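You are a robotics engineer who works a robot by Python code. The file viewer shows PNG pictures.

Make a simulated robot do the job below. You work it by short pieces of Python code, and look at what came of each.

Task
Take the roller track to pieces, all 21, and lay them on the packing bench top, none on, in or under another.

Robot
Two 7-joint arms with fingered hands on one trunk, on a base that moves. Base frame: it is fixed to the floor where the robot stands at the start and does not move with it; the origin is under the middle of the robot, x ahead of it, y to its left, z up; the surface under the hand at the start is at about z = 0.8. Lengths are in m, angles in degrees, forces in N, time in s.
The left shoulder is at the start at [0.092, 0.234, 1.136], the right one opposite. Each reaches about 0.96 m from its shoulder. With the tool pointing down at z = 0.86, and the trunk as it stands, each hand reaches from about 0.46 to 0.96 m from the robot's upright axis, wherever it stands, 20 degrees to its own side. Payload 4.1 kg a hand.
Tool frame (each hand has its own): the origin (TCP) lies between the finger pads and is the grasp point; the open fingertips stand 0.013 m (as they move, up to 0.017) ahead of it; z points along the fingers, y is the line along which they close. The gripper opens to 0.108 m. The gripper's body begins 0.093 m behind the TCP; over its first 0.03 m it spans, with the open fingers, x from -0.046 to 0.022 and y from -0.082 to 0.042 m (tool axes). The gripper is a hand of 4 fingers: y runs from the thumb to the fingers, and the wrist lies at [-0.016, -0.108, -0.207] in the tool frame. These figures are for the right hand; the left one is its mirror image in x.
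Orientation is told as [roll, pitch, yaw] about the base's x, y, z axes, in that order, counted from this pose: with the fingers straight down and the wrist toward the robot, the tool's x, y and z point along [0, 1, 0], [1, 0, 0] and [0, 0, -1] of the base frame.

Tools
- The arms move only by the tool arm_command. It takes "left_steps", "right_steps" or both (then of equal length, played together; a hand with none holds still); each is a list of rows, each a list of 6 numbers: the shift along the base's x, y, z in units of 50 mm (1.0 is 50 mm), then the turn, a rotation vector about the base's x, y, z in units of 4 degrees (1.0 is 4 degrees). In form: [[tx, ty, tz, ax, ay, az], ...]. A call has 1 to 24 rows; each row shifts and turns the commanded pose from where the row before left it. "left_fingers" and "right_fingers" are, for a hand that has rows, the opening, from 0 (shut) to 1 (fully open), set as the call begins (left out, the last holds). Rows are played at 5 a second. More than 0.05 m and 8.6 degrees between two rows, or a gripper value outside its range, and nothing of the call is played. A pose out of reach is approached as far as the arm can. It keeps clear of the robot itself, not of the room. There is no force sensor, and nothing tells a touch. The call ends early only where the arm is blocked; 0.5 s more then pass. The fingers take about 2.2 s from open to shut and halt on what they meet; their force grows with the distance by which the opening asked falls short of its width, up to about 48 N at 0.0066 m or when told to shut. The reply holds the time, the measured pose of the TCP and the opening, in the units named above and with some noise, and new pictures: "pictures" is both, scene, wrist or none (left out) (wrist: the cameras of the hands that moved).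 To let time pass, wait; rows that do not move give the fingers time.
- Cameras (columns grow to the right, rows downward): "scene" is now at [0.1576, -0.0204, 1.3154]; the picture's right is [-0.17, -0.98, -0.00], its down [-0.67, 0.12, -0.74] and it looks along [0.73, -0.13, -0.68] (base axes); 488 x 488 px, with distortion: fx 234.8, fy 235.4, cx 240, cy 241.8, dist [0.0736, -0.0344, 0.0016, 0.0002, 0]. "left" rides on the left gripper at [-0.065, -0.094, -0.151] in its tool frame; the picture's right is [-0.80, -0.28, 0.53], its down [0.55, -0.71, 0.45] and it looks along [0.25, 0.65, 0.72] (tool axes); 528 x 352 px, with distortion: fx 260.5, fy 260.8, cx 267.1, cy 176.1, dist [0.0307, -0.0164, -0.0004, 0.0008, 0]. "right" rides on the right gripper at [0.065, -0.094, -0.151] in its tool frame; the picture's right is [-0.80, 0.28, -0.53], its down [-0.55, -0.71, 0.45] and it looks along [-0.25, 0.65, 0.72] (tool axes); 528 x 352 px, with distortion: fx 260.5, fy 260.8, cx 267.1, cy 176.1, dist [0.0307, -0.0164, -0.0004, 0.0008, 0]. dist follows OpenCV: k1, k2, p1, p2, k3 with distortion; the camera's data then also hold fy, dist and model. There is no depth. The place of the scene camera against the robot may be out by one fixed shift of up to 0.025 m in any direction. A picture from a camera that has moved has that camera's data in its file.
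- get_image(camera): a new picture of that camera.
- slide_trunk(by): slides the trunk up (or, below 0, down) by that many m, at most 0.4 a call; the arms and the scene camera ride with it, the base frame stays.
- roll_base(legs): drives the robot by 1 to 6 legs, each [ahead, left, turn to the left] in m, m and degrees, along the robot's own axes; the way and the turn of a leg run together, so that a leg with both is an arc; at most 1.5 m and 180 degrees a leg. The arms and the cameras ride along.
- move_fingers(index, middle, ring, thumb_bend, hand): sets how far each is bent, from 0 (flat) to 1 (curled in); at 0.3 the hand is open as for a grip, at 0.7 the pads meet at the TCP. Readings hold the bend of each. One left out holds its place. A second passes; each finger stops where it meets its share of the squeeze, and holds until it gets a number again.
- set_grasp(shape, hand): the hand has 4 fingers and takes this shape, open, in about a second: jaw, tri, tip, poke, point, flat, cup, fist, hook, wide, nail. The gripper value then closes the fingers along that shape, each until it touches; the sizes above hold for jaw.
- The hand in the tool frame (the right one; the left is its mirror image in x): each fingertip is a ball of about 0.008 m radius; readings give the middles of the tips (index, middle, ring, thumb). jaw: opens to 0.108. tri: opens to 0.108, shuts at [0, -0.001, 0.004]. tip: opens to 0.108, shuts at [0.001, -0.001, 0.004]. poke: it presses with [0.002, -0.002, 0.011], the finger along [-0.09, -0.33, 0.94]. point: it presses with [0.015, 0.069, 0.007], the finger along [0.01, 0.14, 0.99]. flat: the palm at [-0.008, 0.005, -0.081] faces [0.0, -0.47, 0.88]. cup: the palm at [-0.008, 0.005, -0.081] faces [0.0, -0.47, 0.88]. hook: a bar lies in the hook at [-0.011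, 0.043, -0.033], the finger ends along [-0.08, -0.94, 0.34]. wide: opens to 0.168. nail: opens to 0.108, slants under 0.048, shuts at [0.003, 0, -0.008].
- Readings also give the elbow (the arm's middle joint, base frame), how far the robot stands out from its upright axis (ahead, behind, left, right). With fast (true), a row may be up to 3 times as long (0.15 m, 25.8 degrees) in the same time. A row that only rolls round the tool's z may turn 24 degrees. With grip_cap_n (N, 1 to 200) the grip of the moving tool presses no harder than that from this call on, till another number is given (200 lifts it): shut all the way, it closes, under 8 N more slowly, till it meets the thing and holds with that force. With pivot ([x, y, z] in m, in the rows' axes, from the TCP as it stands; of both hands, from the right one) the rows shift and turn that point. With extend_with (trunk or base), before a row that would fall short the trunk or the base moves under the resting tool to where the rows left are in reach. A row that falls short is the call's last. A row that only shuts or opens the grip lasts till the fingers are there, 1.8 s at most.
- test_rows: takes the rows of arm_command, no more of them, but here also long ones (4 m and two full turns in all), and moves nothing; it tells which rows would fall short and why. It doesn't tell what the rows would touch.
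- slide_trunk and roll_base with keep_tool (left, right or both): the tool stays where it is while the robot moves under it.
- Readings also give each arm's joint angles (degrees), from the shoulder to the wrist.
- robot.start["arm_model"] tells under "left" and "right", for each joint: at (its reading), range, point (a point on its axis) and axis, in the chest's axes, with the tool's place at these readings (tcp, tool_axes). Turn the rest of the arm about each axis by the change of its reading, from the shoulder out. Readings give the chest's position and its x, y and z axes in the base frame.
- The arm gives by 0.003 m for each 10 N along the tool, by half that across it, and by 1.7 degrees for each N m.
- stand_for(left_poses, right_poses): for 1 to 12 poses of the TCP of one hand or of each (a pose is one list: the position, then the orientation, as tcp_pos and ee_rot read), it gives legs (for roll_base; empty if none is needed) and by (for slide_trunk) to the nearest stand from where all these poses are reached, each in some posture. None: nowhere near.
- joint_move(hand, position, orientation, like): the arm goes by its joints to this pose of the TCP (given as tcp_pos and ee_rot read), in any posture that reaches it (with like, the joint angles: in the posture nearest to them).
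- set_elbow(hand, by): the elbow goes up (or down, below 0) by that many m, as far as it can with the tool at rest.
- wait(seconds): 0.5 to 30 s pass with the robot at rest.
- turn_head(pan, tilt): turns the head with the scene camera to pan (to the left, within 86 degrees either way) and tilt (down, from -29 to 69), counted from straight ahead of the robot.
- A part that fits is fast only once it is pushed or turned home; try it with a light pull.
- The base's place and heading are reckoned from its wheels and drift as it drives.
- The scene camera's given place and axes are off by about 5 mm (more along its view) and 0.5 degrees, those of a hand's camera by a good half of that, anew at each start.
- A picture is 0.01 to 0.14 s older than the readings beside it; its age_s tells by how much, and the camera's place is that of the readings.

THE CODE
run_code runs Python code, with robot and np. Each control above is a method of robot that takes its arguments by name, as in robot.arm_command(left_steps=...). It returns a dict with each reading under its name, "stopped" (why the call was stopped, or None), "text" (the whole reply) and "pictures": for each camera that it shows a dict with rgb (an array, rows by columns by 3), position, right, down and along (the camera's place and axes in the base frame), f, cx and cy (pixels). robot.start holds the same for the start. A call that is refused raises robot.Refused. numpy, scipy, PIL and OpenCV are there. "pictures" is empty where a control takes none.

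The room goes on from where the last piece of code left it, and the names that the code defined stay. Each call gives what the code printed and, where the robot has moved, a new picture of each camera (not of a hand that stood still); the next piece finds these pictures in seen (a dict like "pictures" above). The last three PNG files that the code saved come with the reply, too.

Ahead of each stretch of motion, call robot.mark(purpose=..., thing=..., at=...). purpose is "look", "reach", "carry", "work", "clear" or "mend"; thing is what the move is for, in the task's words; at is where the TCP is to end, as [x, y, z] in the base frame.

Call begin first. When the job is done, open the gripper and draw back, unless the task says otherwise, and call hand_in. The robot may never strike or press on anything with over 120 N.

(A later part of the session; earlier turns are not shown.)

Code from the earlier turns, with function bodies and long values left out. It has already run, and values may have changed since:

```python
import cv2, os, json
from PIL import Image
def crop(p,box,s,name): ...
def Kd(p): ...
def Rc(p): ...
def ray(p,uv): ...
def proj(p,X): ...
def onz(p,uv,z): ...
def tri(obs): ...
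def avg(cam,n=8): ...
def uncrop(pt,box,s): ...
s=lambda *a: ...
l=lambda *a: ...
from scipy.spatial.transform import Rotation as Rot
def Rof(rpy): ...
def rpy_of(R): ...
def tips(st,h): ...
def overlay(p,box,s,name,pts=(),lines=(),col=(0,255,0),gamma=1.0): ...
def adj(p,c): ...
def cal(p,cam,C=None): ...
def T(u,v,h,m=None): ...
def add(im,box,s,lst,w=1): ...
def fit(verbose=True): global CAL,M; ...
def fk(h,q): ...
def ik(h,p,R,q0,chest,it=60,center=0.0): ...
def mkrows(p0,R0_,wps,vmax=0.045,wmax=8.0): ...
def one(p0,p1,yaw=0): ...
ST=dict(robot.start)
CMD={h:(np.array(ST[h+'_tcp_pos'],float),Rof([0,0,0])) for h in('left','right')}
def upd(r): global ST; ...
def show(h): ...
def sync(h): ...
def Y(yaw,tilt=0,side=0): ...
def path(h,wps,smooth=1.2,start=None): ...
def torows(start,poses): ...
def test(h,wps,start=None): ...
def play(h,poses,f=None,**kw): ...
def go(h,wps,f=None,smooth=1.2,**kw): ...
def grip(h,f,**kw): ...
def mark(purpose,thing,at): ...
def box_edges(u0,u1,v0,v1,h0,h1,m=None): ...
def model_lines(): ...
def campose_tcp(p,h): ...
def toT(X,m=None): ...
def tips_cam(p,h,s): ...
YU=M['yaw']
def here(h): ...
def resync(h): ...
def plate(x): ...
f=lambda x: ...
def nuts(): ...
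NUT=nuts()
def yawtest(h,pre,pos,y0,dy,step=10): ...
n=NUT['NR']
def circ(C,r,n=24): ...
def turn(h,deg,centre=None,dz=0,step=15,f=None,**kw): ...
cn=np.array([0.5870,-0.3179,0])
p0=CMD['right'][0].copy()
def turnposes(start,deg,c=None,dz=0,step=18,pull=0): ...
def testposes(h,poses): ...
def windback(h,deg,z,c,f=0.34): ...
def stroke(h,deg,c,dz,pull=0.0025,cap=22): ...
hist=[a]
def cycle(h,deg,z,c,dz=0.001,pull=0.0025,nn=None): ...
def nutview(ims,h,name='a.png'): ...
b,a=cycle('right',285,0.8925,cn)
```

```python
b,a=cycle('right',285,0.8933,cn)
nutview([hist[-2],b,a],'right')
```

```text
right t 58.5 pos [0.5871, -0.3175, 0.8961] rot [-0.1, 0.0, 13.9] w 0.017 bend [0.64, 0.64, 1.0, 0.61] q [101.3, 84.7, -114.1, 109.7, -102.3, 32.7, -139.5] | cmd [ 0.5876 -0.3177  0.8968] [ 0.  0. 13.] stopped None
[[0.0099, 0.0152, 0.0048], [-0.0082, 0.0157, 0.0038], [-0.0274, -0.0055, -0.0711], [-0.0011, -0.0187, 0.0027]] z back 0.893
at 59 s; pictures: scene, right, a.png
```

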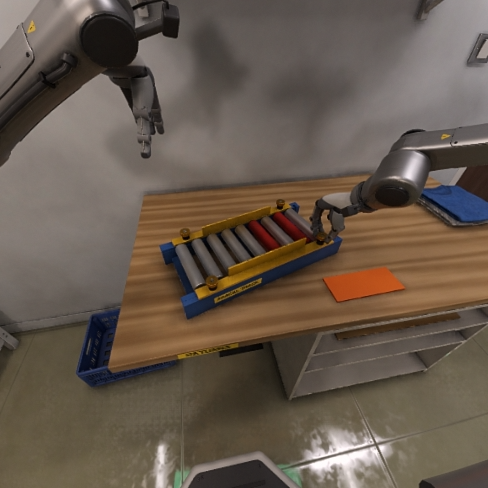

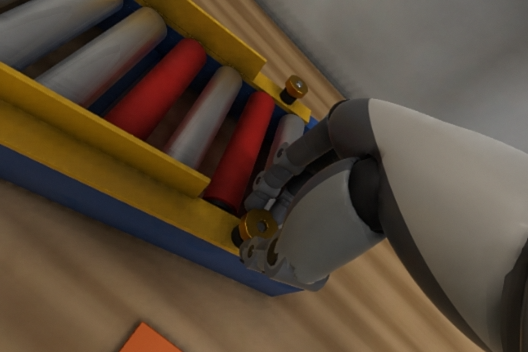

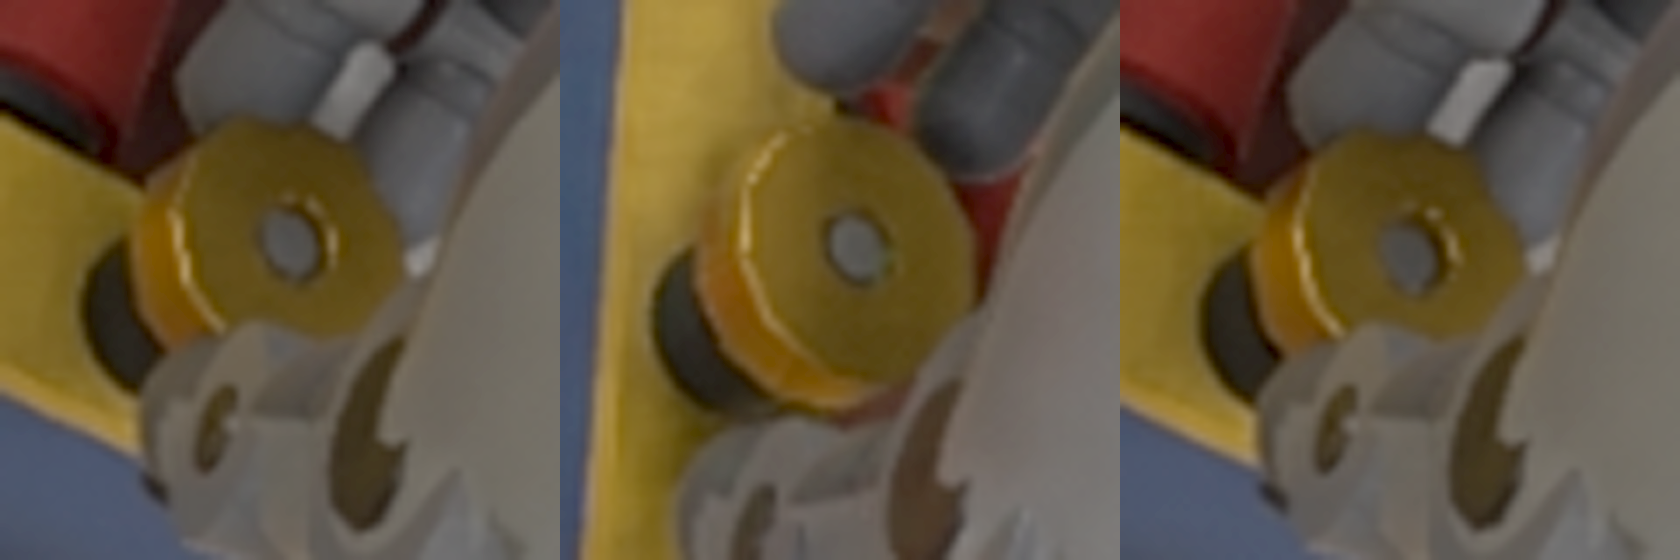

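```python
b,a=cycle('right',285,0.8942,cn,pull=0.003)
nutview([hist[-2],b,a],'right')
```

```text
right t 67.9 pos [0.588, -0.3181, 0.8979] rot [-0.1, 0.0, 13.9] w 0.0162 bend [0.64, 0.65, 1.0, 0.61] q [102.8, 84.4, -115.8, 109.5, -101.9, 32.0, -139.5] | cmd [ 0.5876 -0.3177  0.8982] [ 0.  0. 13.] stopped None
[[0.0107, 0.0151, 0.0059], [-0.0101, 0.0154, 0.0041], [-0.0267, -0.0035, -0.0707], [-0.0011, -0.0189, 0.0032]] z back 0.8946
at 68 s; pictures: scene, a.png
```

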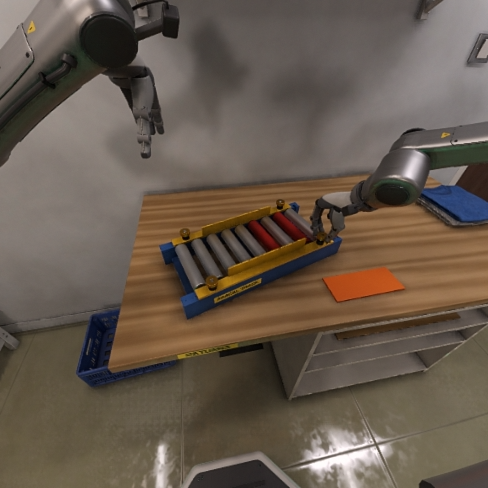

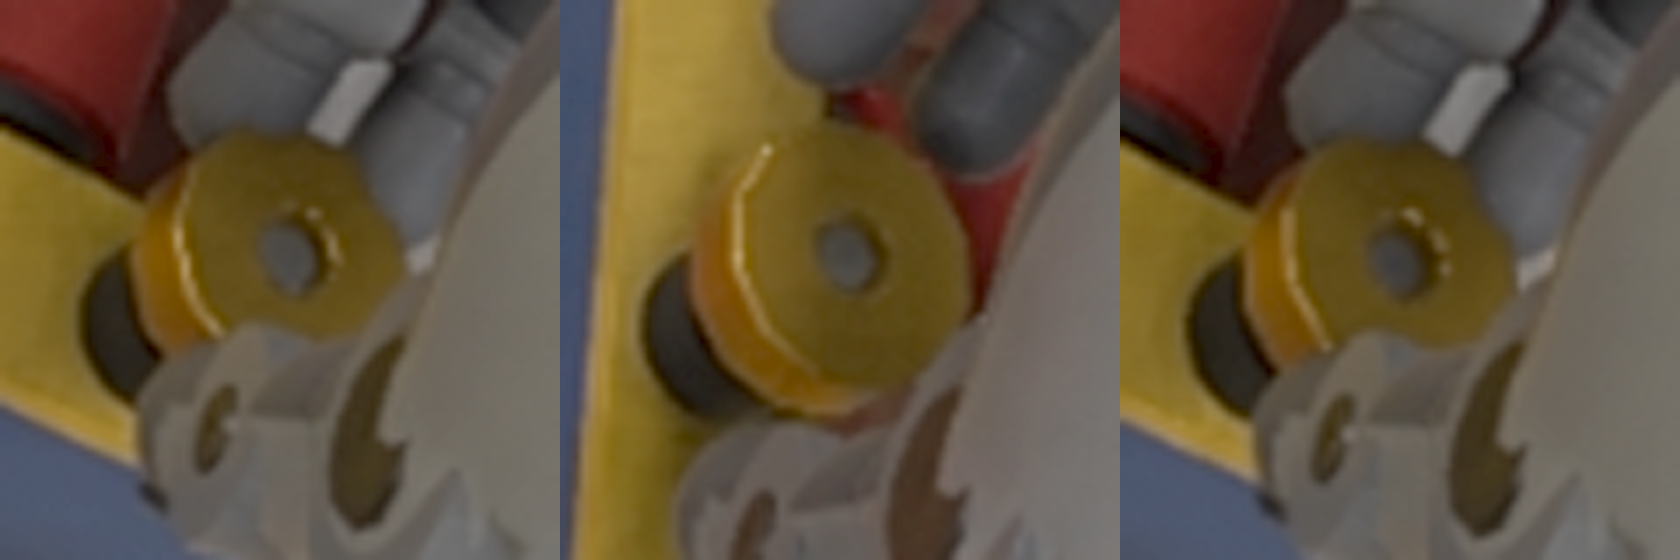

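```python
ims=[]
for z in (0.8944,0.8952):
    b,a=cycle('right',288,z,cn,dz=0.0008,pull=0.0015); ims+=[b,a]
nutview(ims[1:],'right')
overlay(avg('scene',6),(290,200,360,270),12,'b.png',gamma=.6);
```

```text
right t 77.5 pos [0.587, -0.3183, 0.897] rot [-0.6, -0.1, 13.6] w 0.0194 bend [0.64, 0.65, 1.0, 0.6] q [102.6, 84.1, -115.8, 109.6, -103.3, 32.3, -137.9] | cmd [ 0.5876 -0.3177  0.8967] [ 0.  0. 13.] stopped None
[[0.0101, 0.0171, 0.0043], [-0.011, 0.0151, 0.0034], [-0.0269, -0.0057, -0.0706], [-0.0007, -0.0194, 0.0021]] z back 0.895
right t 86.6 pos [0.5868, -0.3173, 0.8956] rot [-0.2, 0.2, 13.8] w 0.0177 bend [0.64, 0.64, 1.0, 0.62] q [102.9, 84.2, -116.0, 109.4, -101.7, 32.1, -139.4] | cmd [ 0.5876 -0.3177  0.8975] [ 0.  0. 13.] stopped None
[[0.0099, 0.016, 0.0035], [-0.0099, 0.0158, 0.004], [-0.0268, -0.0049, -0.0704], [-0.0004, -0.018, 0.0027]] z back 0.8947
at 87 s; pictures: scene, a.png, b.png
```

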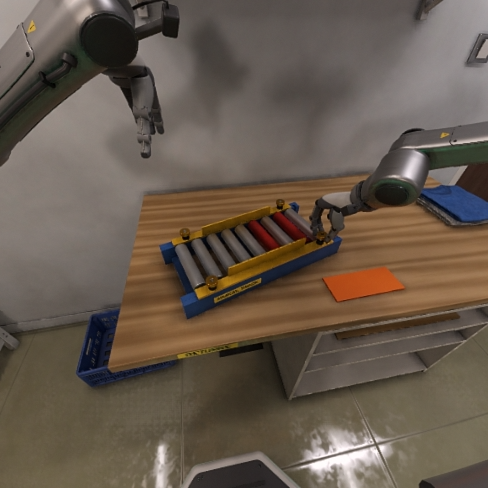

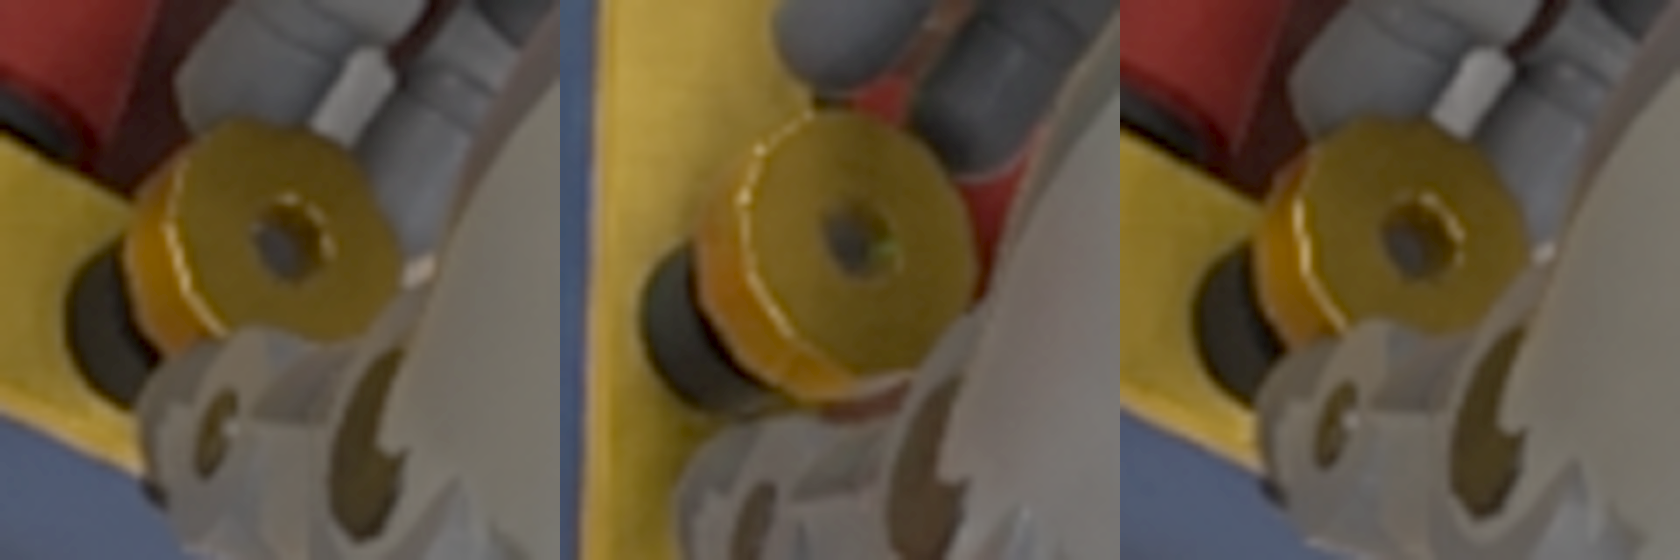

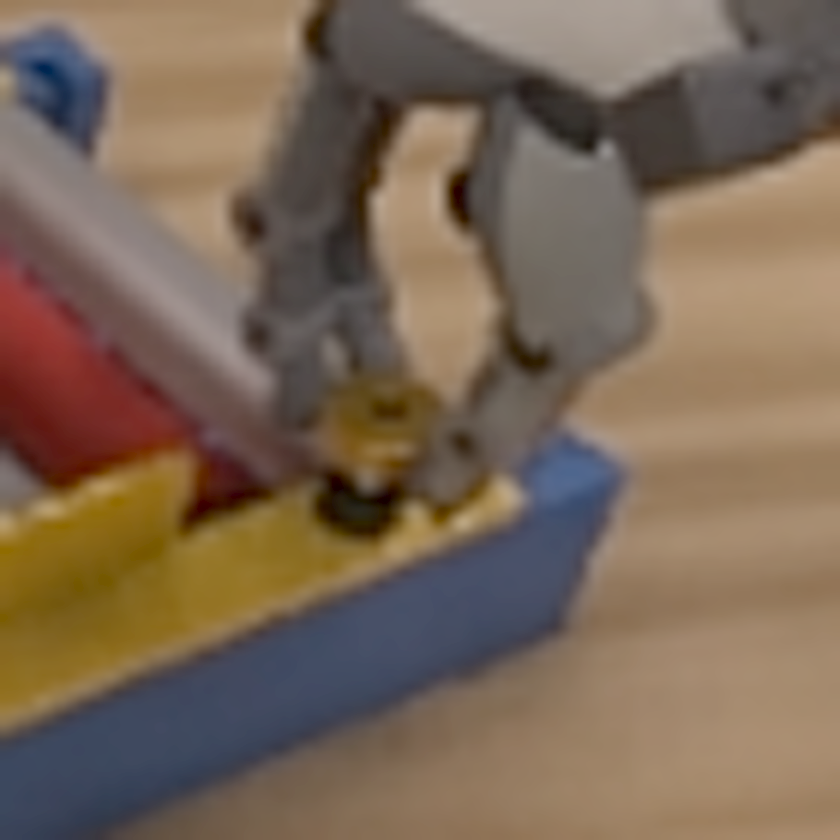

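```python
ims=[]
for z in (0.8960,0.8968):
    b,a=cycle('right',288,z,cn,dz=0.0008,pull=0.0015); ims+=[b,a]
nutview(ims[1:],'right')
overlay(avg('scene',6),(290,200,360,270),12,'b.png',gamma=.6);
```

```text
right t 96.0 pos [0.5878, -0.3181, 0.8976] rot [-0.2, -0.1, 13.6] w 0.0177 bend [0.65, 0.65, 1.0, 0.61] q [102.9, 84.3, -116.0, 109.4, -102.0, 31.9, -139.1] | cmd [ 0.5876 -0.3177  0.8983] [ 0.  0. 13.] stopped None
[[0.0096, 0.0149, 0.0045], [-0.0103, 0.0146, 0.0046], [-0.0276, -0.0042, -0.0716], [-0.001, -0.0188, 0.0021]] z back 0.8961
right t 105.6 pos [0.5872, -0.3195, 0.8966] rot [-0.7, 0.2, 13.6] w 0.0175 bend [0.63, 0.67, 1.0, 0.61] q [102.3, 84.4, -115.1, 109.3, -102.0, 33.0, -139.5] | cmd [ 0.5876 -0.3177  0.8991] [ 0.  0. 13.] stopped None
[[0.0098, 0.0151, 0.0052], [-0.0099, 0.0132, 0.0031], [-0.0273, -0.0032, -0.0706], [-0.0015, -0.0188, 0.0031]] z back 0.8956
at 106 s; pictures: scene, a.png, b.png
```

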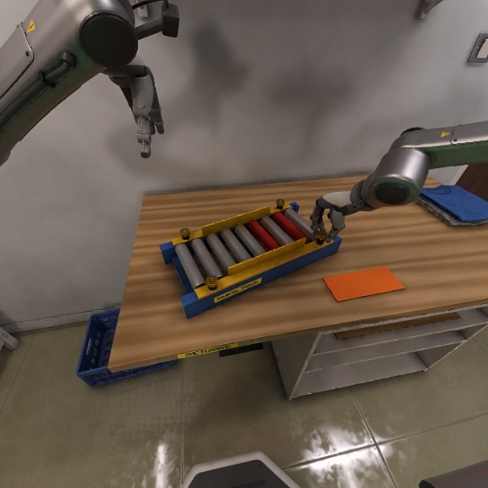

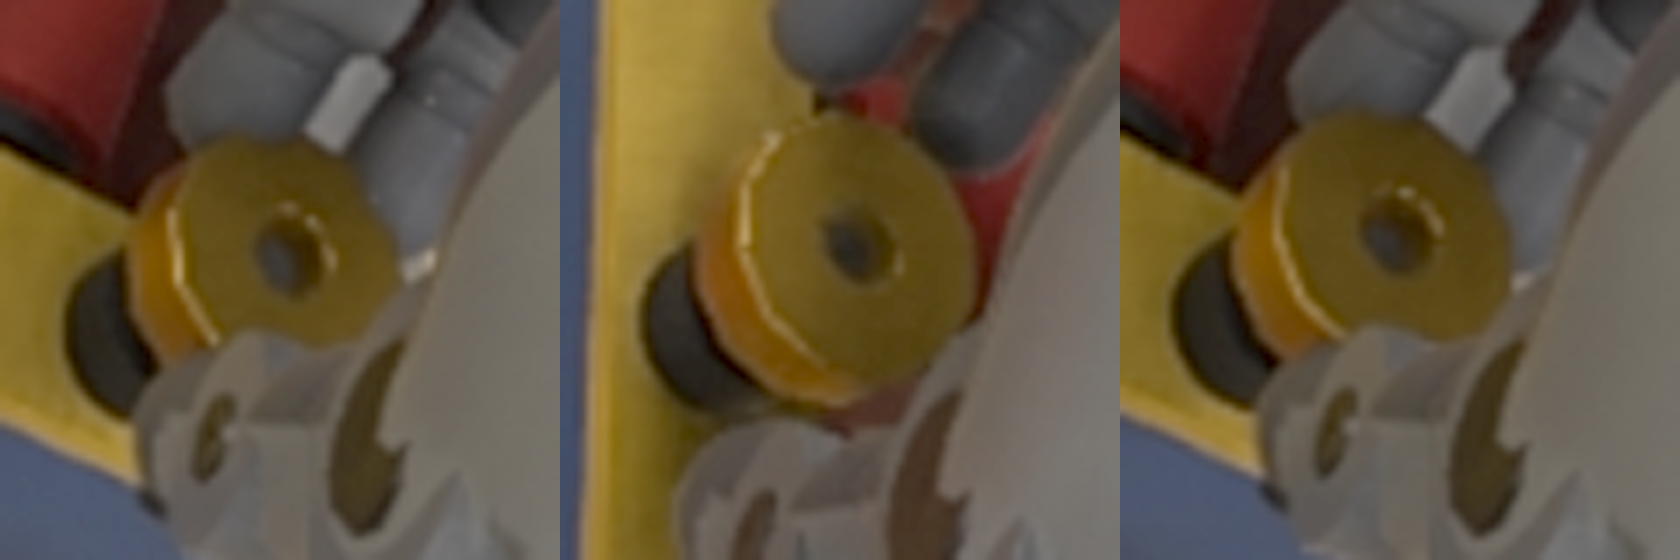

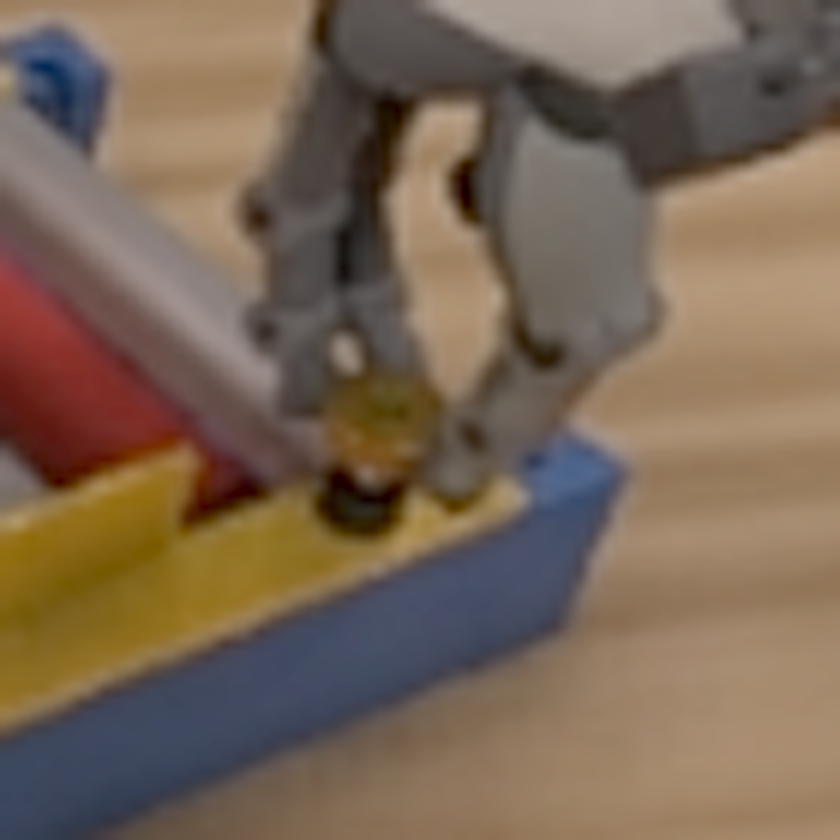

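```python
def holecrop(p,c=(262,226),r=13,s=12):
    im=p['rgb'][c[1]-r:c[1]+r,c[0]-r:c[0]+r].astype(float)
    im=cv2.resize(im,None,fx=s,fy=s,interpolation=cv2.INTER_LANCZOS4)
    return (255*np.clip(im/130,0,1)**.7).astype(np.uint8)
a2=avg('right',16)
row=[holecrop(x) for x in hist[:-1]+[a2]]+[holecrop(ims[0]),holecrop(ims[2])]
Image.fromarray(np.vstack([np.hstack(row[:5]),np.hstack(row[5:10])])).save('a.png')
overlay(cal(a2,'right'),(220,190,300,270),12,'b.png',[n],gamma=.5);
overlay(cal(avg('scene',16),'scene'),(145,180,355,330),7,'c.png',list(NUT.values()),model_lines(),gamma=.7);
```

```text
at 106 s; pictures: a.png, b.png, c.png
```

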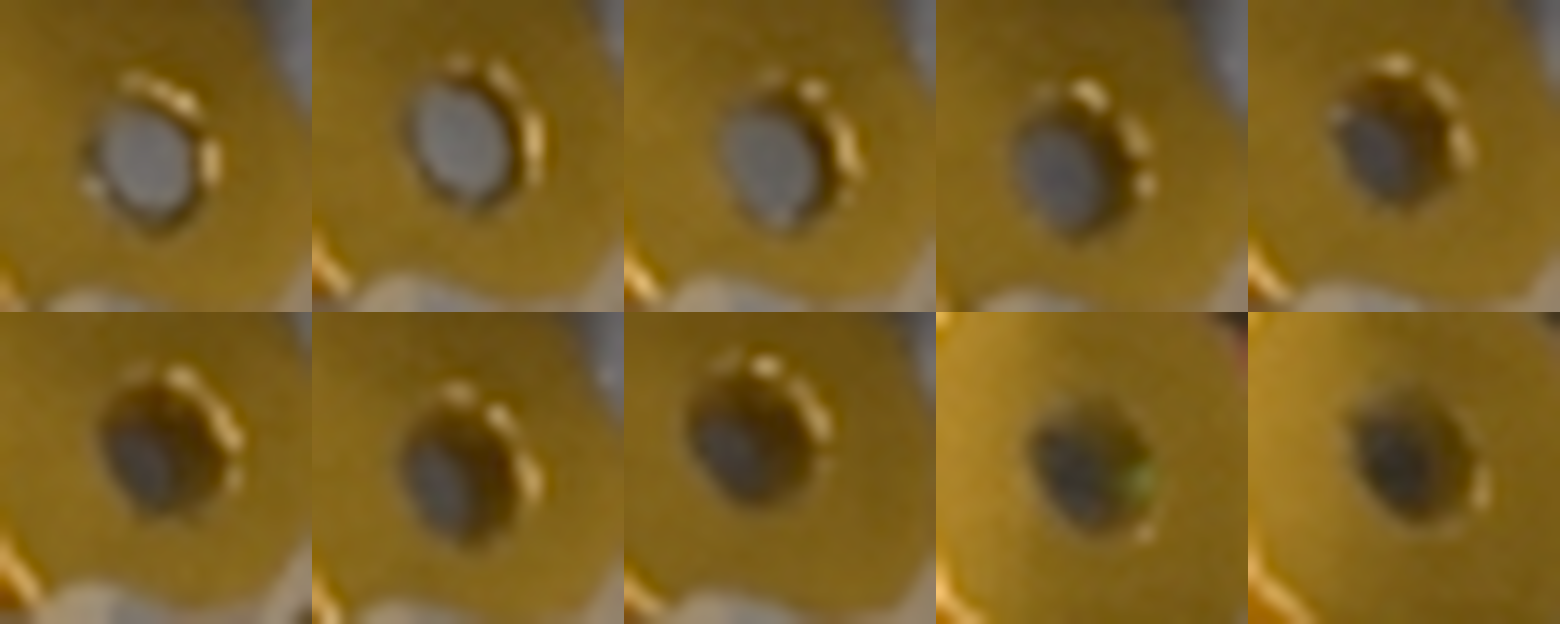

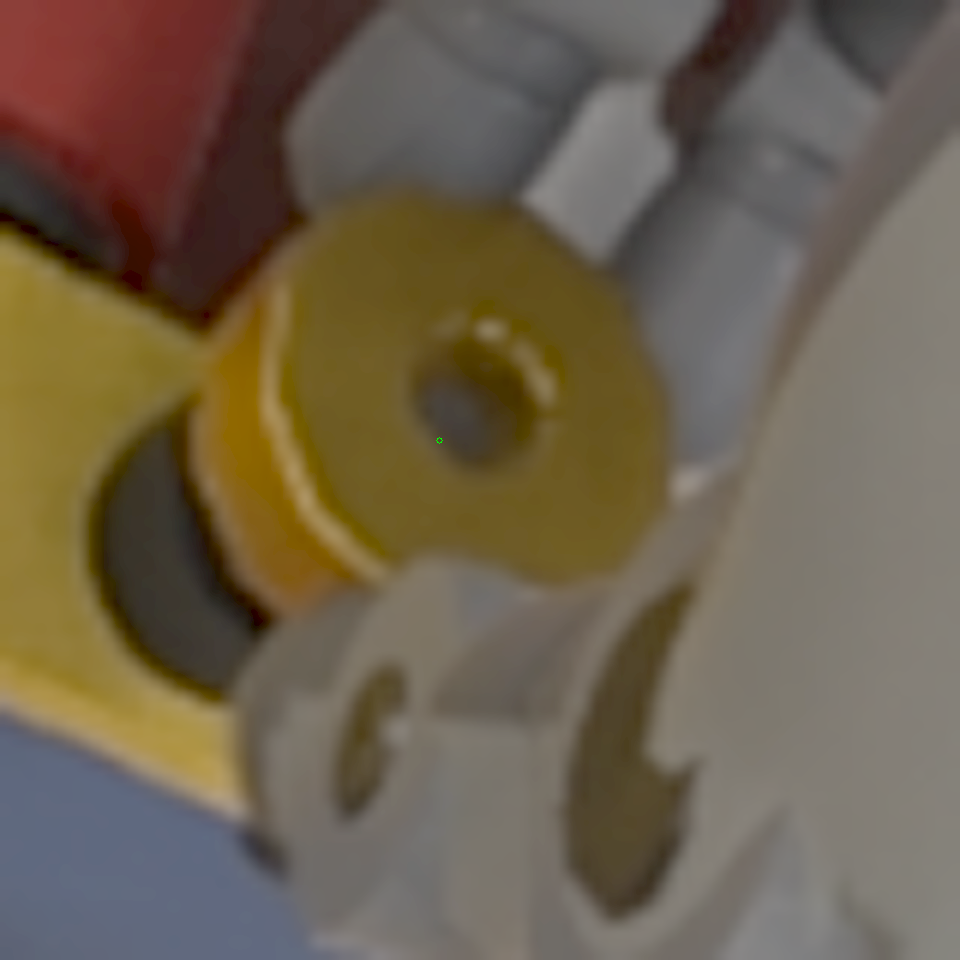

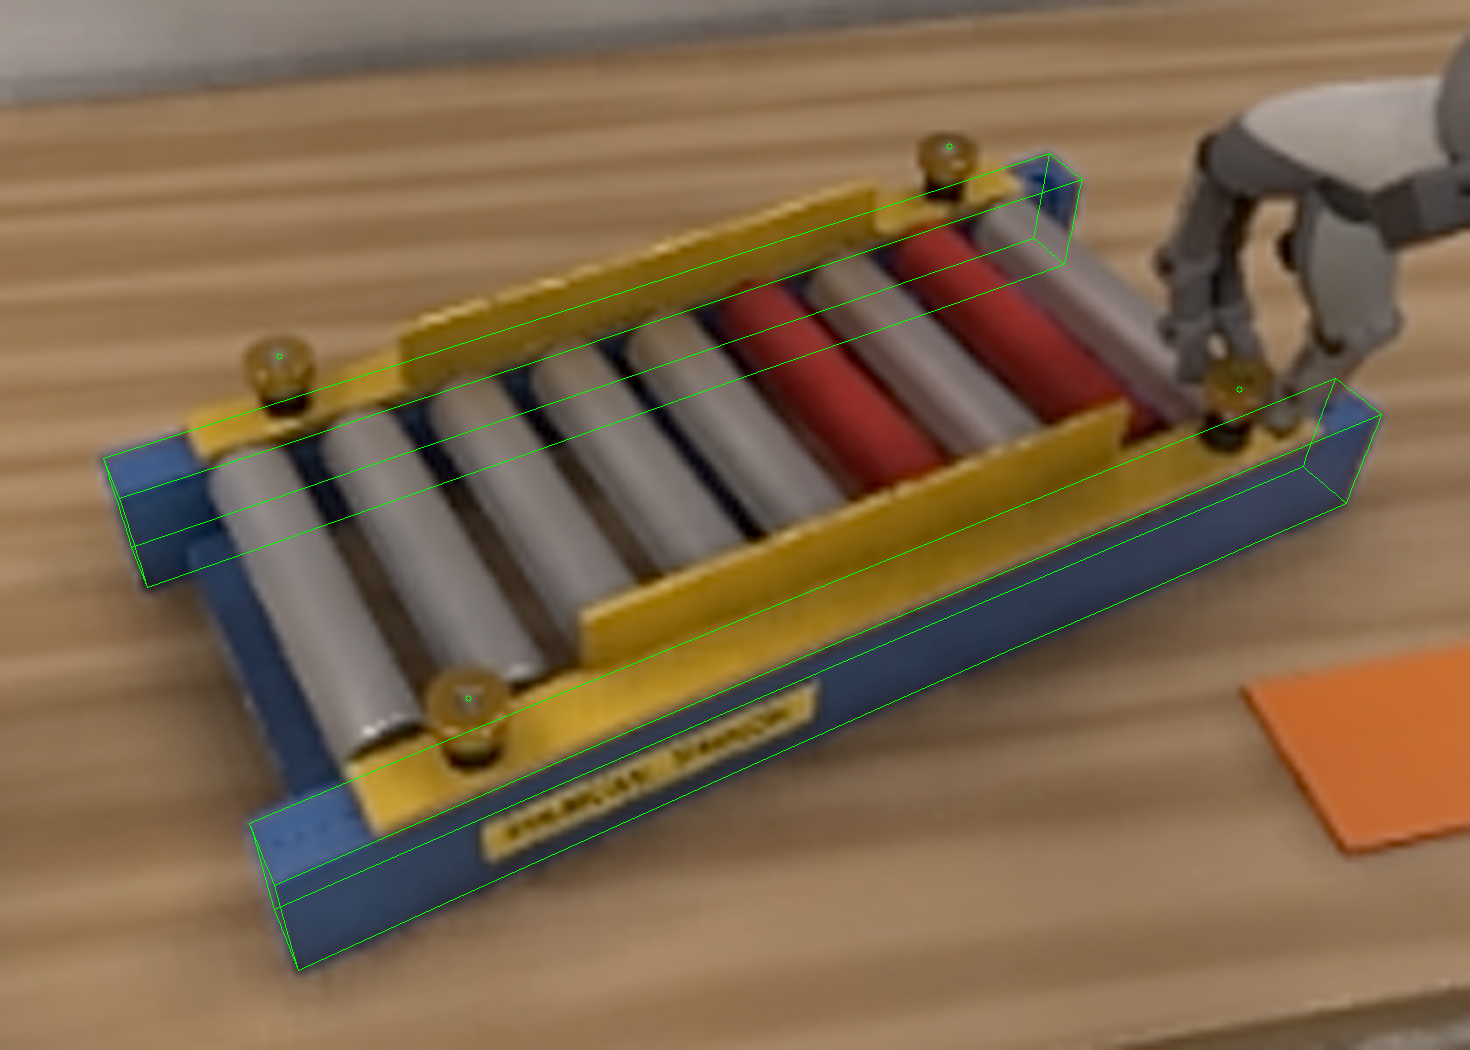

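```python
def studarea(p,c=(262,226),r=9):
    im=p['rgb'][c[1]-r:c[1]+r,c[0]-r:c[0]+r].astype(float)
    q=im[...,2]/(im[...,0]+1); base=np.median(q)
    e=np.clip((q-base-0.05)/(q.max()-base-0.05),0,1)
    return round(float(((q-base).clip(0)*(e>0)).sum()),1),round(float(q.max()),2),int((e>0.5).sum()),q
out=[]
for x in hist[:-1]+[a2,ims[0],ims[2]]:
    s=studarea(x); print(s[:3]); out.append(cv2.resize((s[3].clip(0,1)*255).astype(np.uint8),None,fx=16,fy=16,interpolation=cv2.INTER_CUBIC))
Image.fromarray(np.vstack([np.hstack(out[:5]),np.hstack(out[5:10])])).save('a.png')
```

```text
(43.9, 0.9, 49)
(43.6, 0.93, 49)
(39.8, 0.89, 48)
(33.3, 0.92, 33)
(20.7, 0.78, 19)
(15.3, 0.67, 16)
(19.1, 0.76, 20)
(15.3, 0.67, 14)
(16.9, 0.65, 17)
(13.6, 0.6, 12)
at 106 s; pictures: a.png
```

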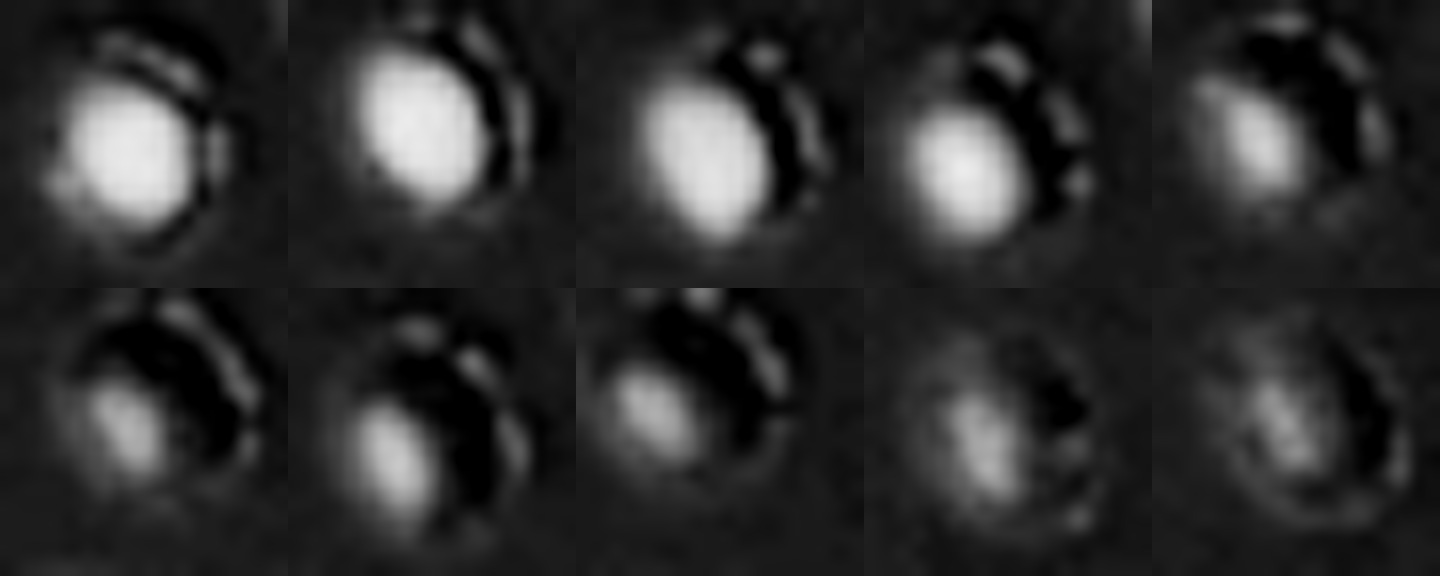

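```python
p0=CMD['right'][0].copy()
go('right',[(p0+[0,0,.006],None,.002)]); show('right'); print(ST['right_fingertips'])
a=avg('right',8)
nutview([a2,a],'right')
overlay(cal(avg('scene',6),'scene'),(270,185,360,275),10,'b.png',[],model_lines(),gamma=.6);
```

```text
right t 107.1 pos [0.5872, -0.3197, 0.9033] rot [0.1, 0.1, 13.2] w 0.0191 bend [0.63, 0.65, 1.0, 0.61] q [102.6, 85.0, -114.8, 109.3, -100.7, 33.0, -140.3] | cmd [ 0.5876 -0.3177  0.9051] [ 0.  0. 13.] stopped None
[[0.0101, 0.0166, 0.0044], [-0.0088, 0.0136, 0.0042], [-0.0273, -0.0032, -0.0706], [-0.0015, -0.0188, 0.0031]]
at 107 s; pictures: scene, right, a.png, b.png
```

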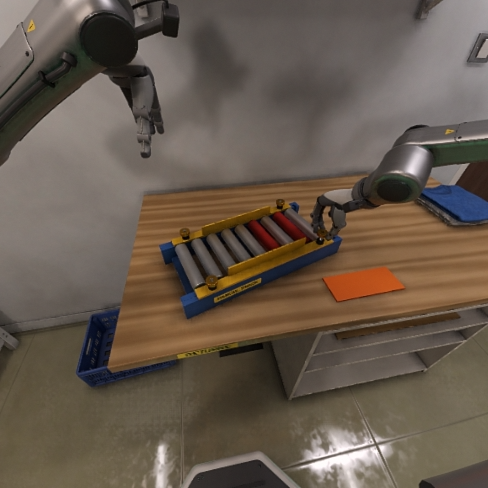

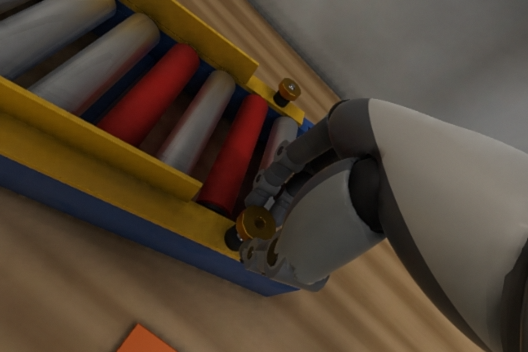

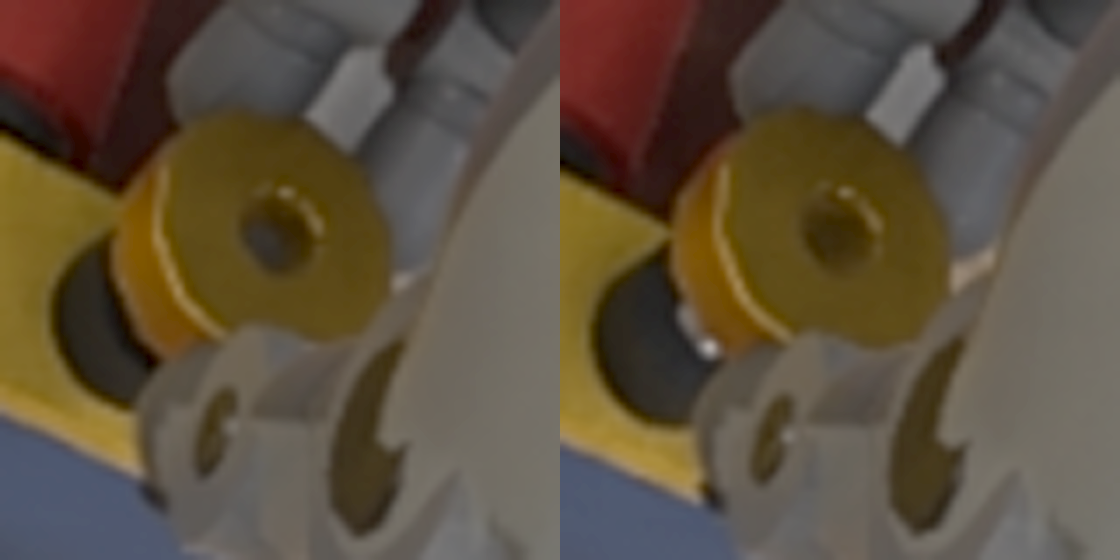

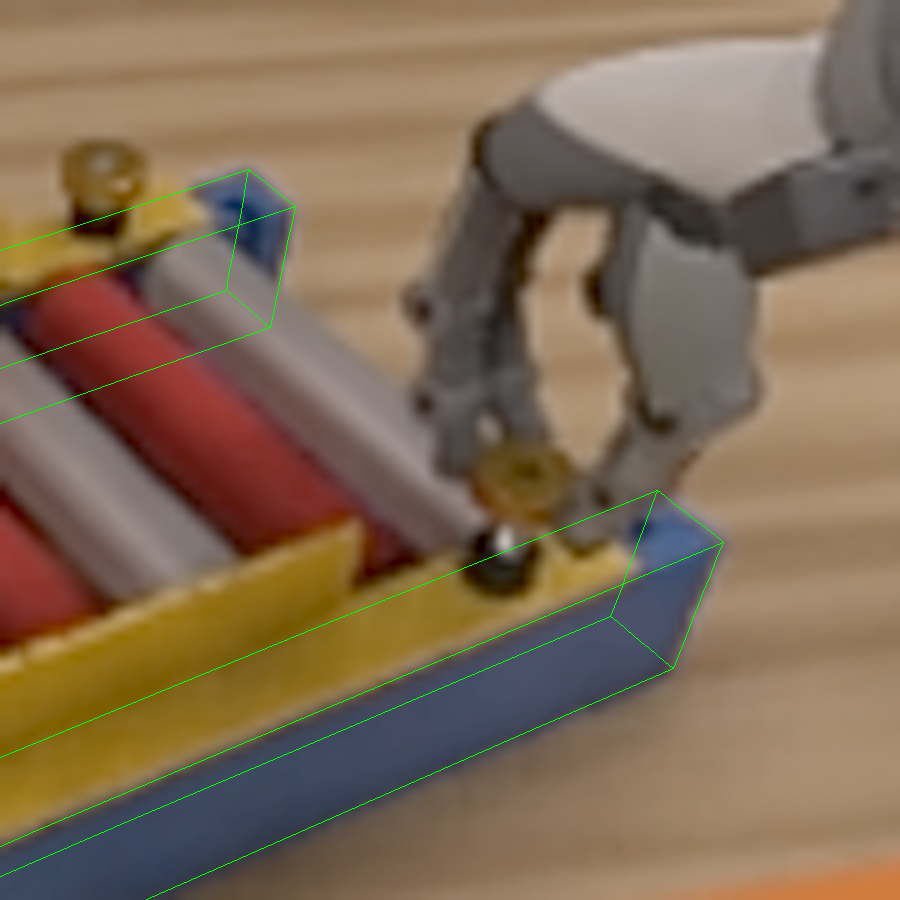

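```python
ZT=M['zt']; PLACED={}
def setdown_small(h,xy,yaw,thing,ztcp=0.0135,zc=0.925):
    p0=CMD[h][0]; tg=np.array([xy[0],xy[1],ZT+ztcp])
    wp=[([p0[0],p0[1],p0[2]+0.012],None,.008),([p0[0],p0[1],zc],None,.03),([xy[0],xy[1],zc],Y(yaw)),(tg+[0,0,.015],Y(yaw),.04),(tg,Y(yaw),.008)]
    ps_=path(h,wp,smooth=1.5); t=testposes(h,ps_)
    if not t.startswith('every'): print(t); raise RuntimeError(t)
    mark('carry',thing,tg); play(h,ps_); show(h); return tg
tg=setdown_small('right',(0.445,-0.255),-20,'near right nut of the roller track')
print(ST['right_fingertips'])
a=avg('right',4); overlay(a,(180,130,340,300),6,'a.png',gamma=.6);
```

```text
right t 110.0 pos [0.445, -0.2562, 0.818] rot [0.0, 0.1, -19.7] w 0.0184 bend [0.63, 0.66, 1.0, 0.61] q [94.7, 68.3, -111.1, 140.1, -137.4, 76.4, -56.7] | cmd [ 0.445  -0.255   0.8205] [  0.   0. -20.] stopped None
[[0.0093, 0.0162, 0.0042], [-0.0095, 0.0139, 0.0034], [-0.0273, -0.0032, -0.0706], [-0.0012, -0.0181, 0.0029]]
at 110 s; pictures: scene, right, a.png
```

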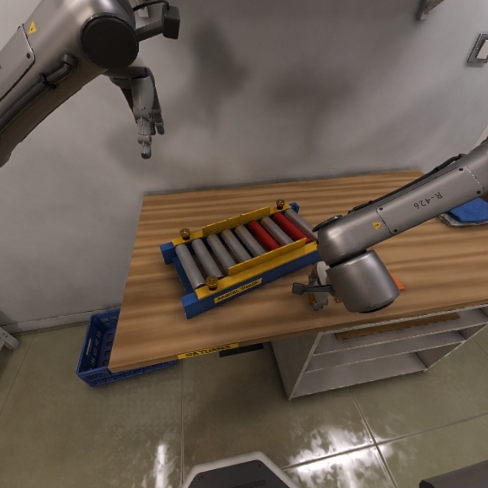

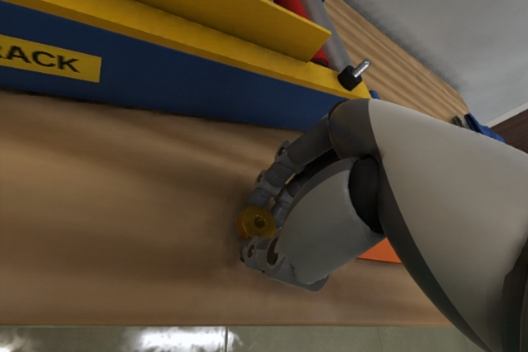

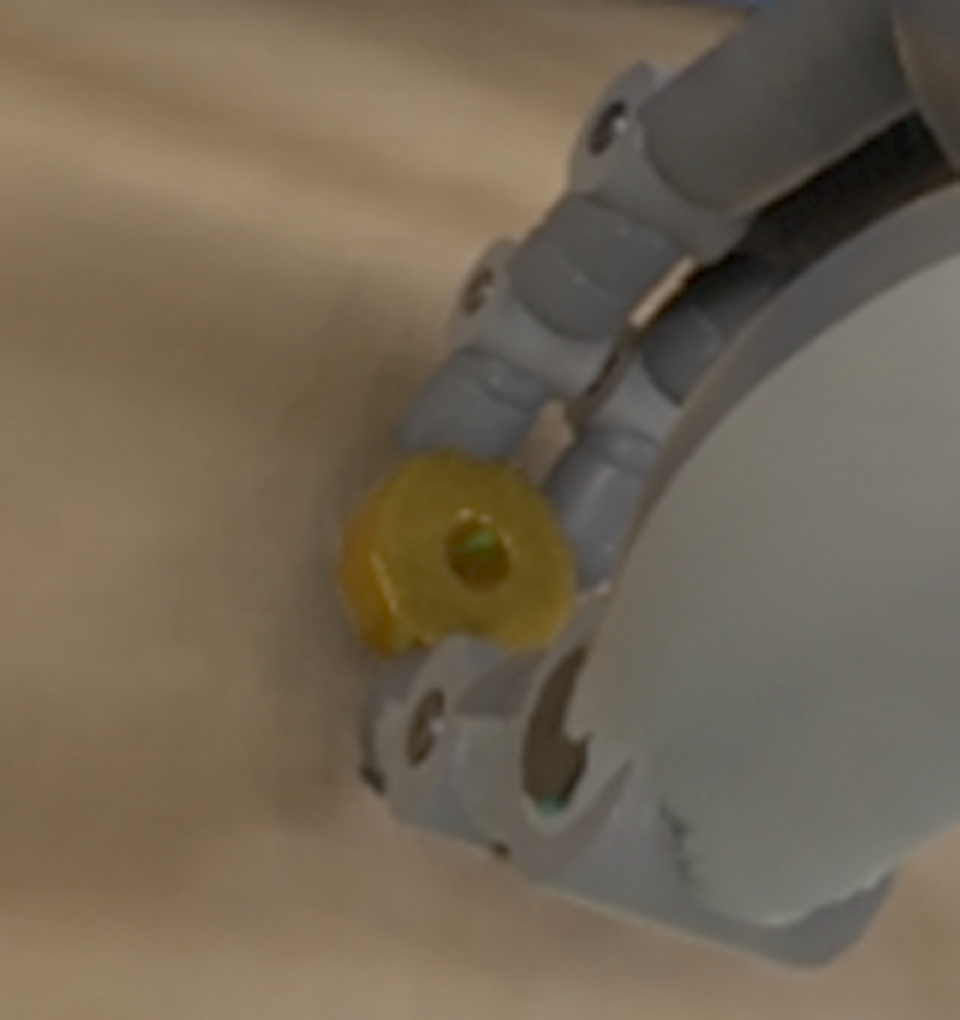

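```python
c=cal(a,'right')
i1=overlay(c,(325,45,385,105),13,None,[n-[0,0,d] for d in(0,.005,.01,.015,.02,.027)],gamma=.6)
def release_to(h,thing,f,wps,purpose,thing2,smooth=1.5):
    p,R=CMD[h]
    mark('clear',thing,p+[0,0,.02]); grip(h,f)
    ps_=path(h,wps,smooth); t=testposes(h,ps_)
    if not t.startswith('every'): print(t); raise RuntimeError(t)
    mark(purpose,thing2,ps_[-1][0]); play(h,ps_); show(h)
PLACED['nut NR']=tg
sp=np.array([0.5872,-0.3180,0.880])
release_to('right','near right nut of the roller track',0.33,[(tg+[0,0,.03],None,.02),(tg+[0.01,0,.10],None),(sp+[0,0,.045],Y(YU+90-20)),(sp+[0,0,.03],None,.02)],'reach','near right spacer sleeve of the roller track')
b=avg('right',4)
i2=overlay(cal(b,'right'),(205,200,283,278),10,None,[n-[0,0,d] for d in(0,.005,.01,.015,.02,.027)],gamma=.6)
Image.fromarray(np.hstack([i1,i2])).save('a.png')
```

```text
right t 113.6 pos [0.5886, -0.3178, 0.9073] rot [0.1, 0.1, -1.2] w 0.0375 bend [0.56, 0.57, 0.95, 0.55] q [105.1, 82.5, -113.8, 112.8, -111.8, 43.6, -114.9] | cmd [ 0.5872 -0.318   0.91  ] [ 0.   0.  -1.6] stopped None
at 114 s; pictures: scene, right, a.png
```

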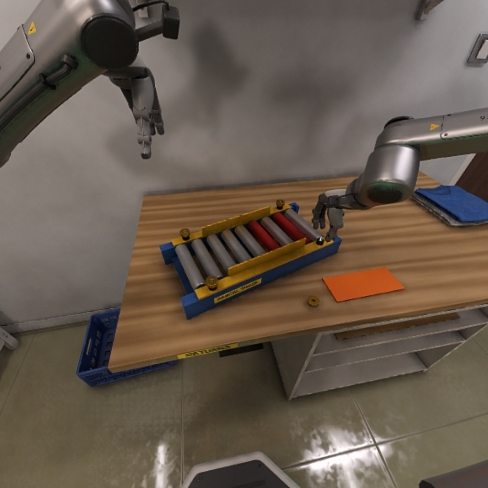

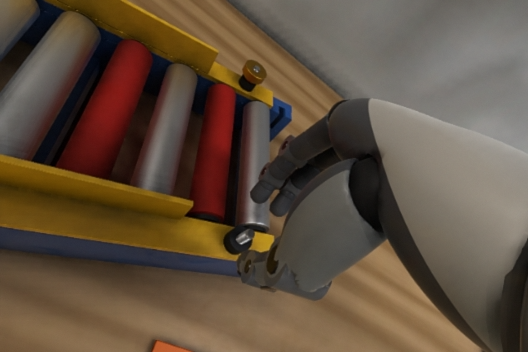

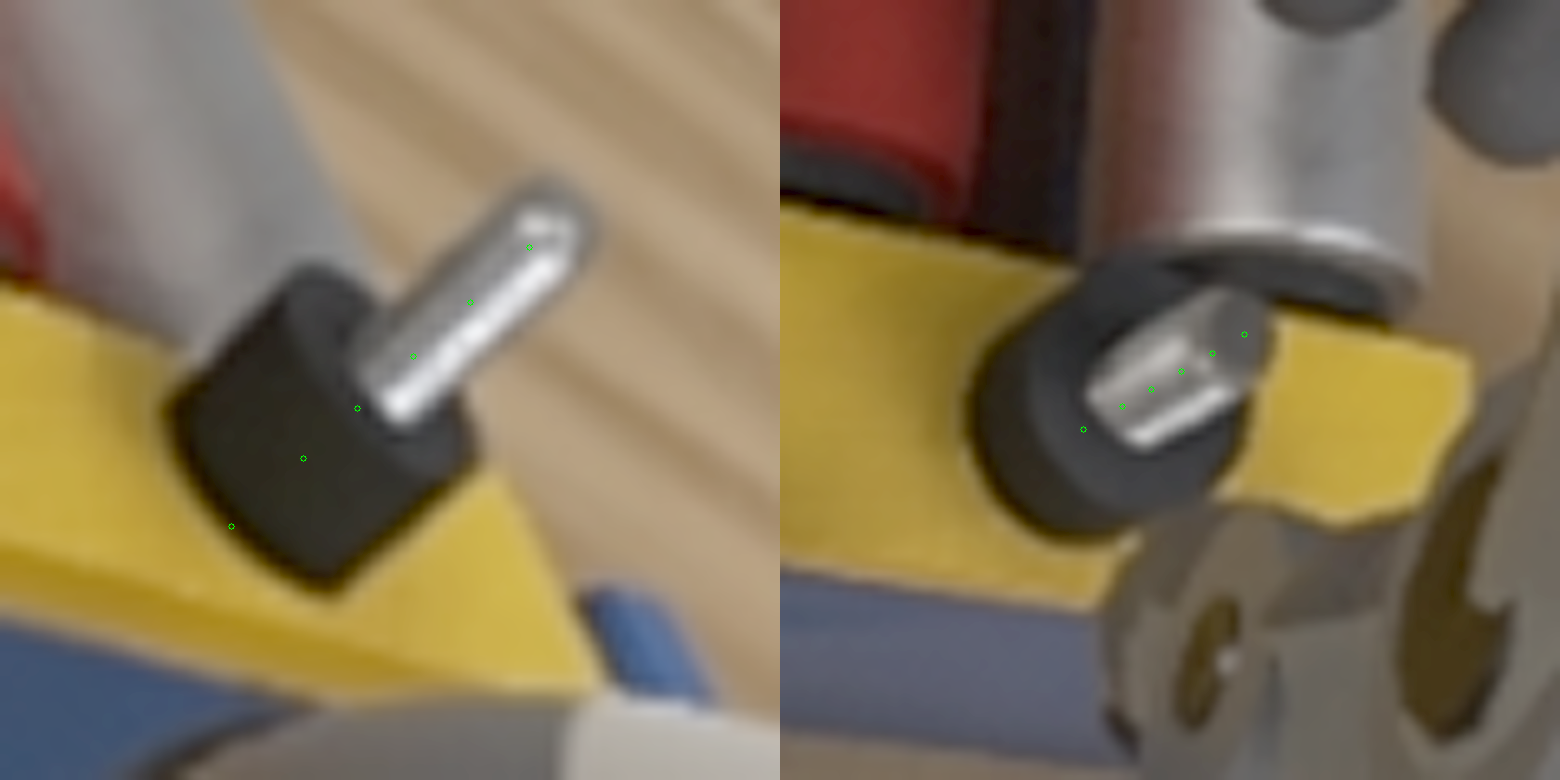

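```python
def guide_lines(s):
    m=M
    return box_edges(-m['Ls'],m['Ls'],s*m['Wi'],s*m['Wo'],m['H'],m['H']+m['ts'])+box_edges(-m['Lf'],m['Lf'],s*m['Wi'],s*(m['Wi']+.003),m['H']+m['ts'],m['hf'])
def lines_safe(p,E):
    out=[]
    for A,B in E:
        for t in np.linspace(0,1,13)[:-1]:
            a_=A+(B-A)*t;b_=A+(B-A)*(t+1/12)
            ok=all((lambda d:d[2]>0.03 and abs(d[0]/d[2])<1.3 and abs(d[1]/d[2])<1.1)(Rc(p)@(x-p['position'])) for x in(a_,b_))
            if ok: out.append((a_,b_))
    return out
E=model_lines()+guide_lines(-1)
print(campose_tcp(a,'right')[0],rpy_of(campose_tcp(a,'right')[1]))
overlay(cal(a,'right'),(0,0,528,352),3,'a.png',[n],lines_safe(a,E),gamma=.7);
overlay(cal(b,'right'),(0,0,528,352),3,'b.png',[n],lines_safe(b,E),gamma=.7);
```

```text
[ 0.44727177 -0.25801306  0.81866031] [ 5.79020366e-02 -1.57988003e-02 -1.95800288e+01]
at 114 s; pictures: a.png, b.png
```

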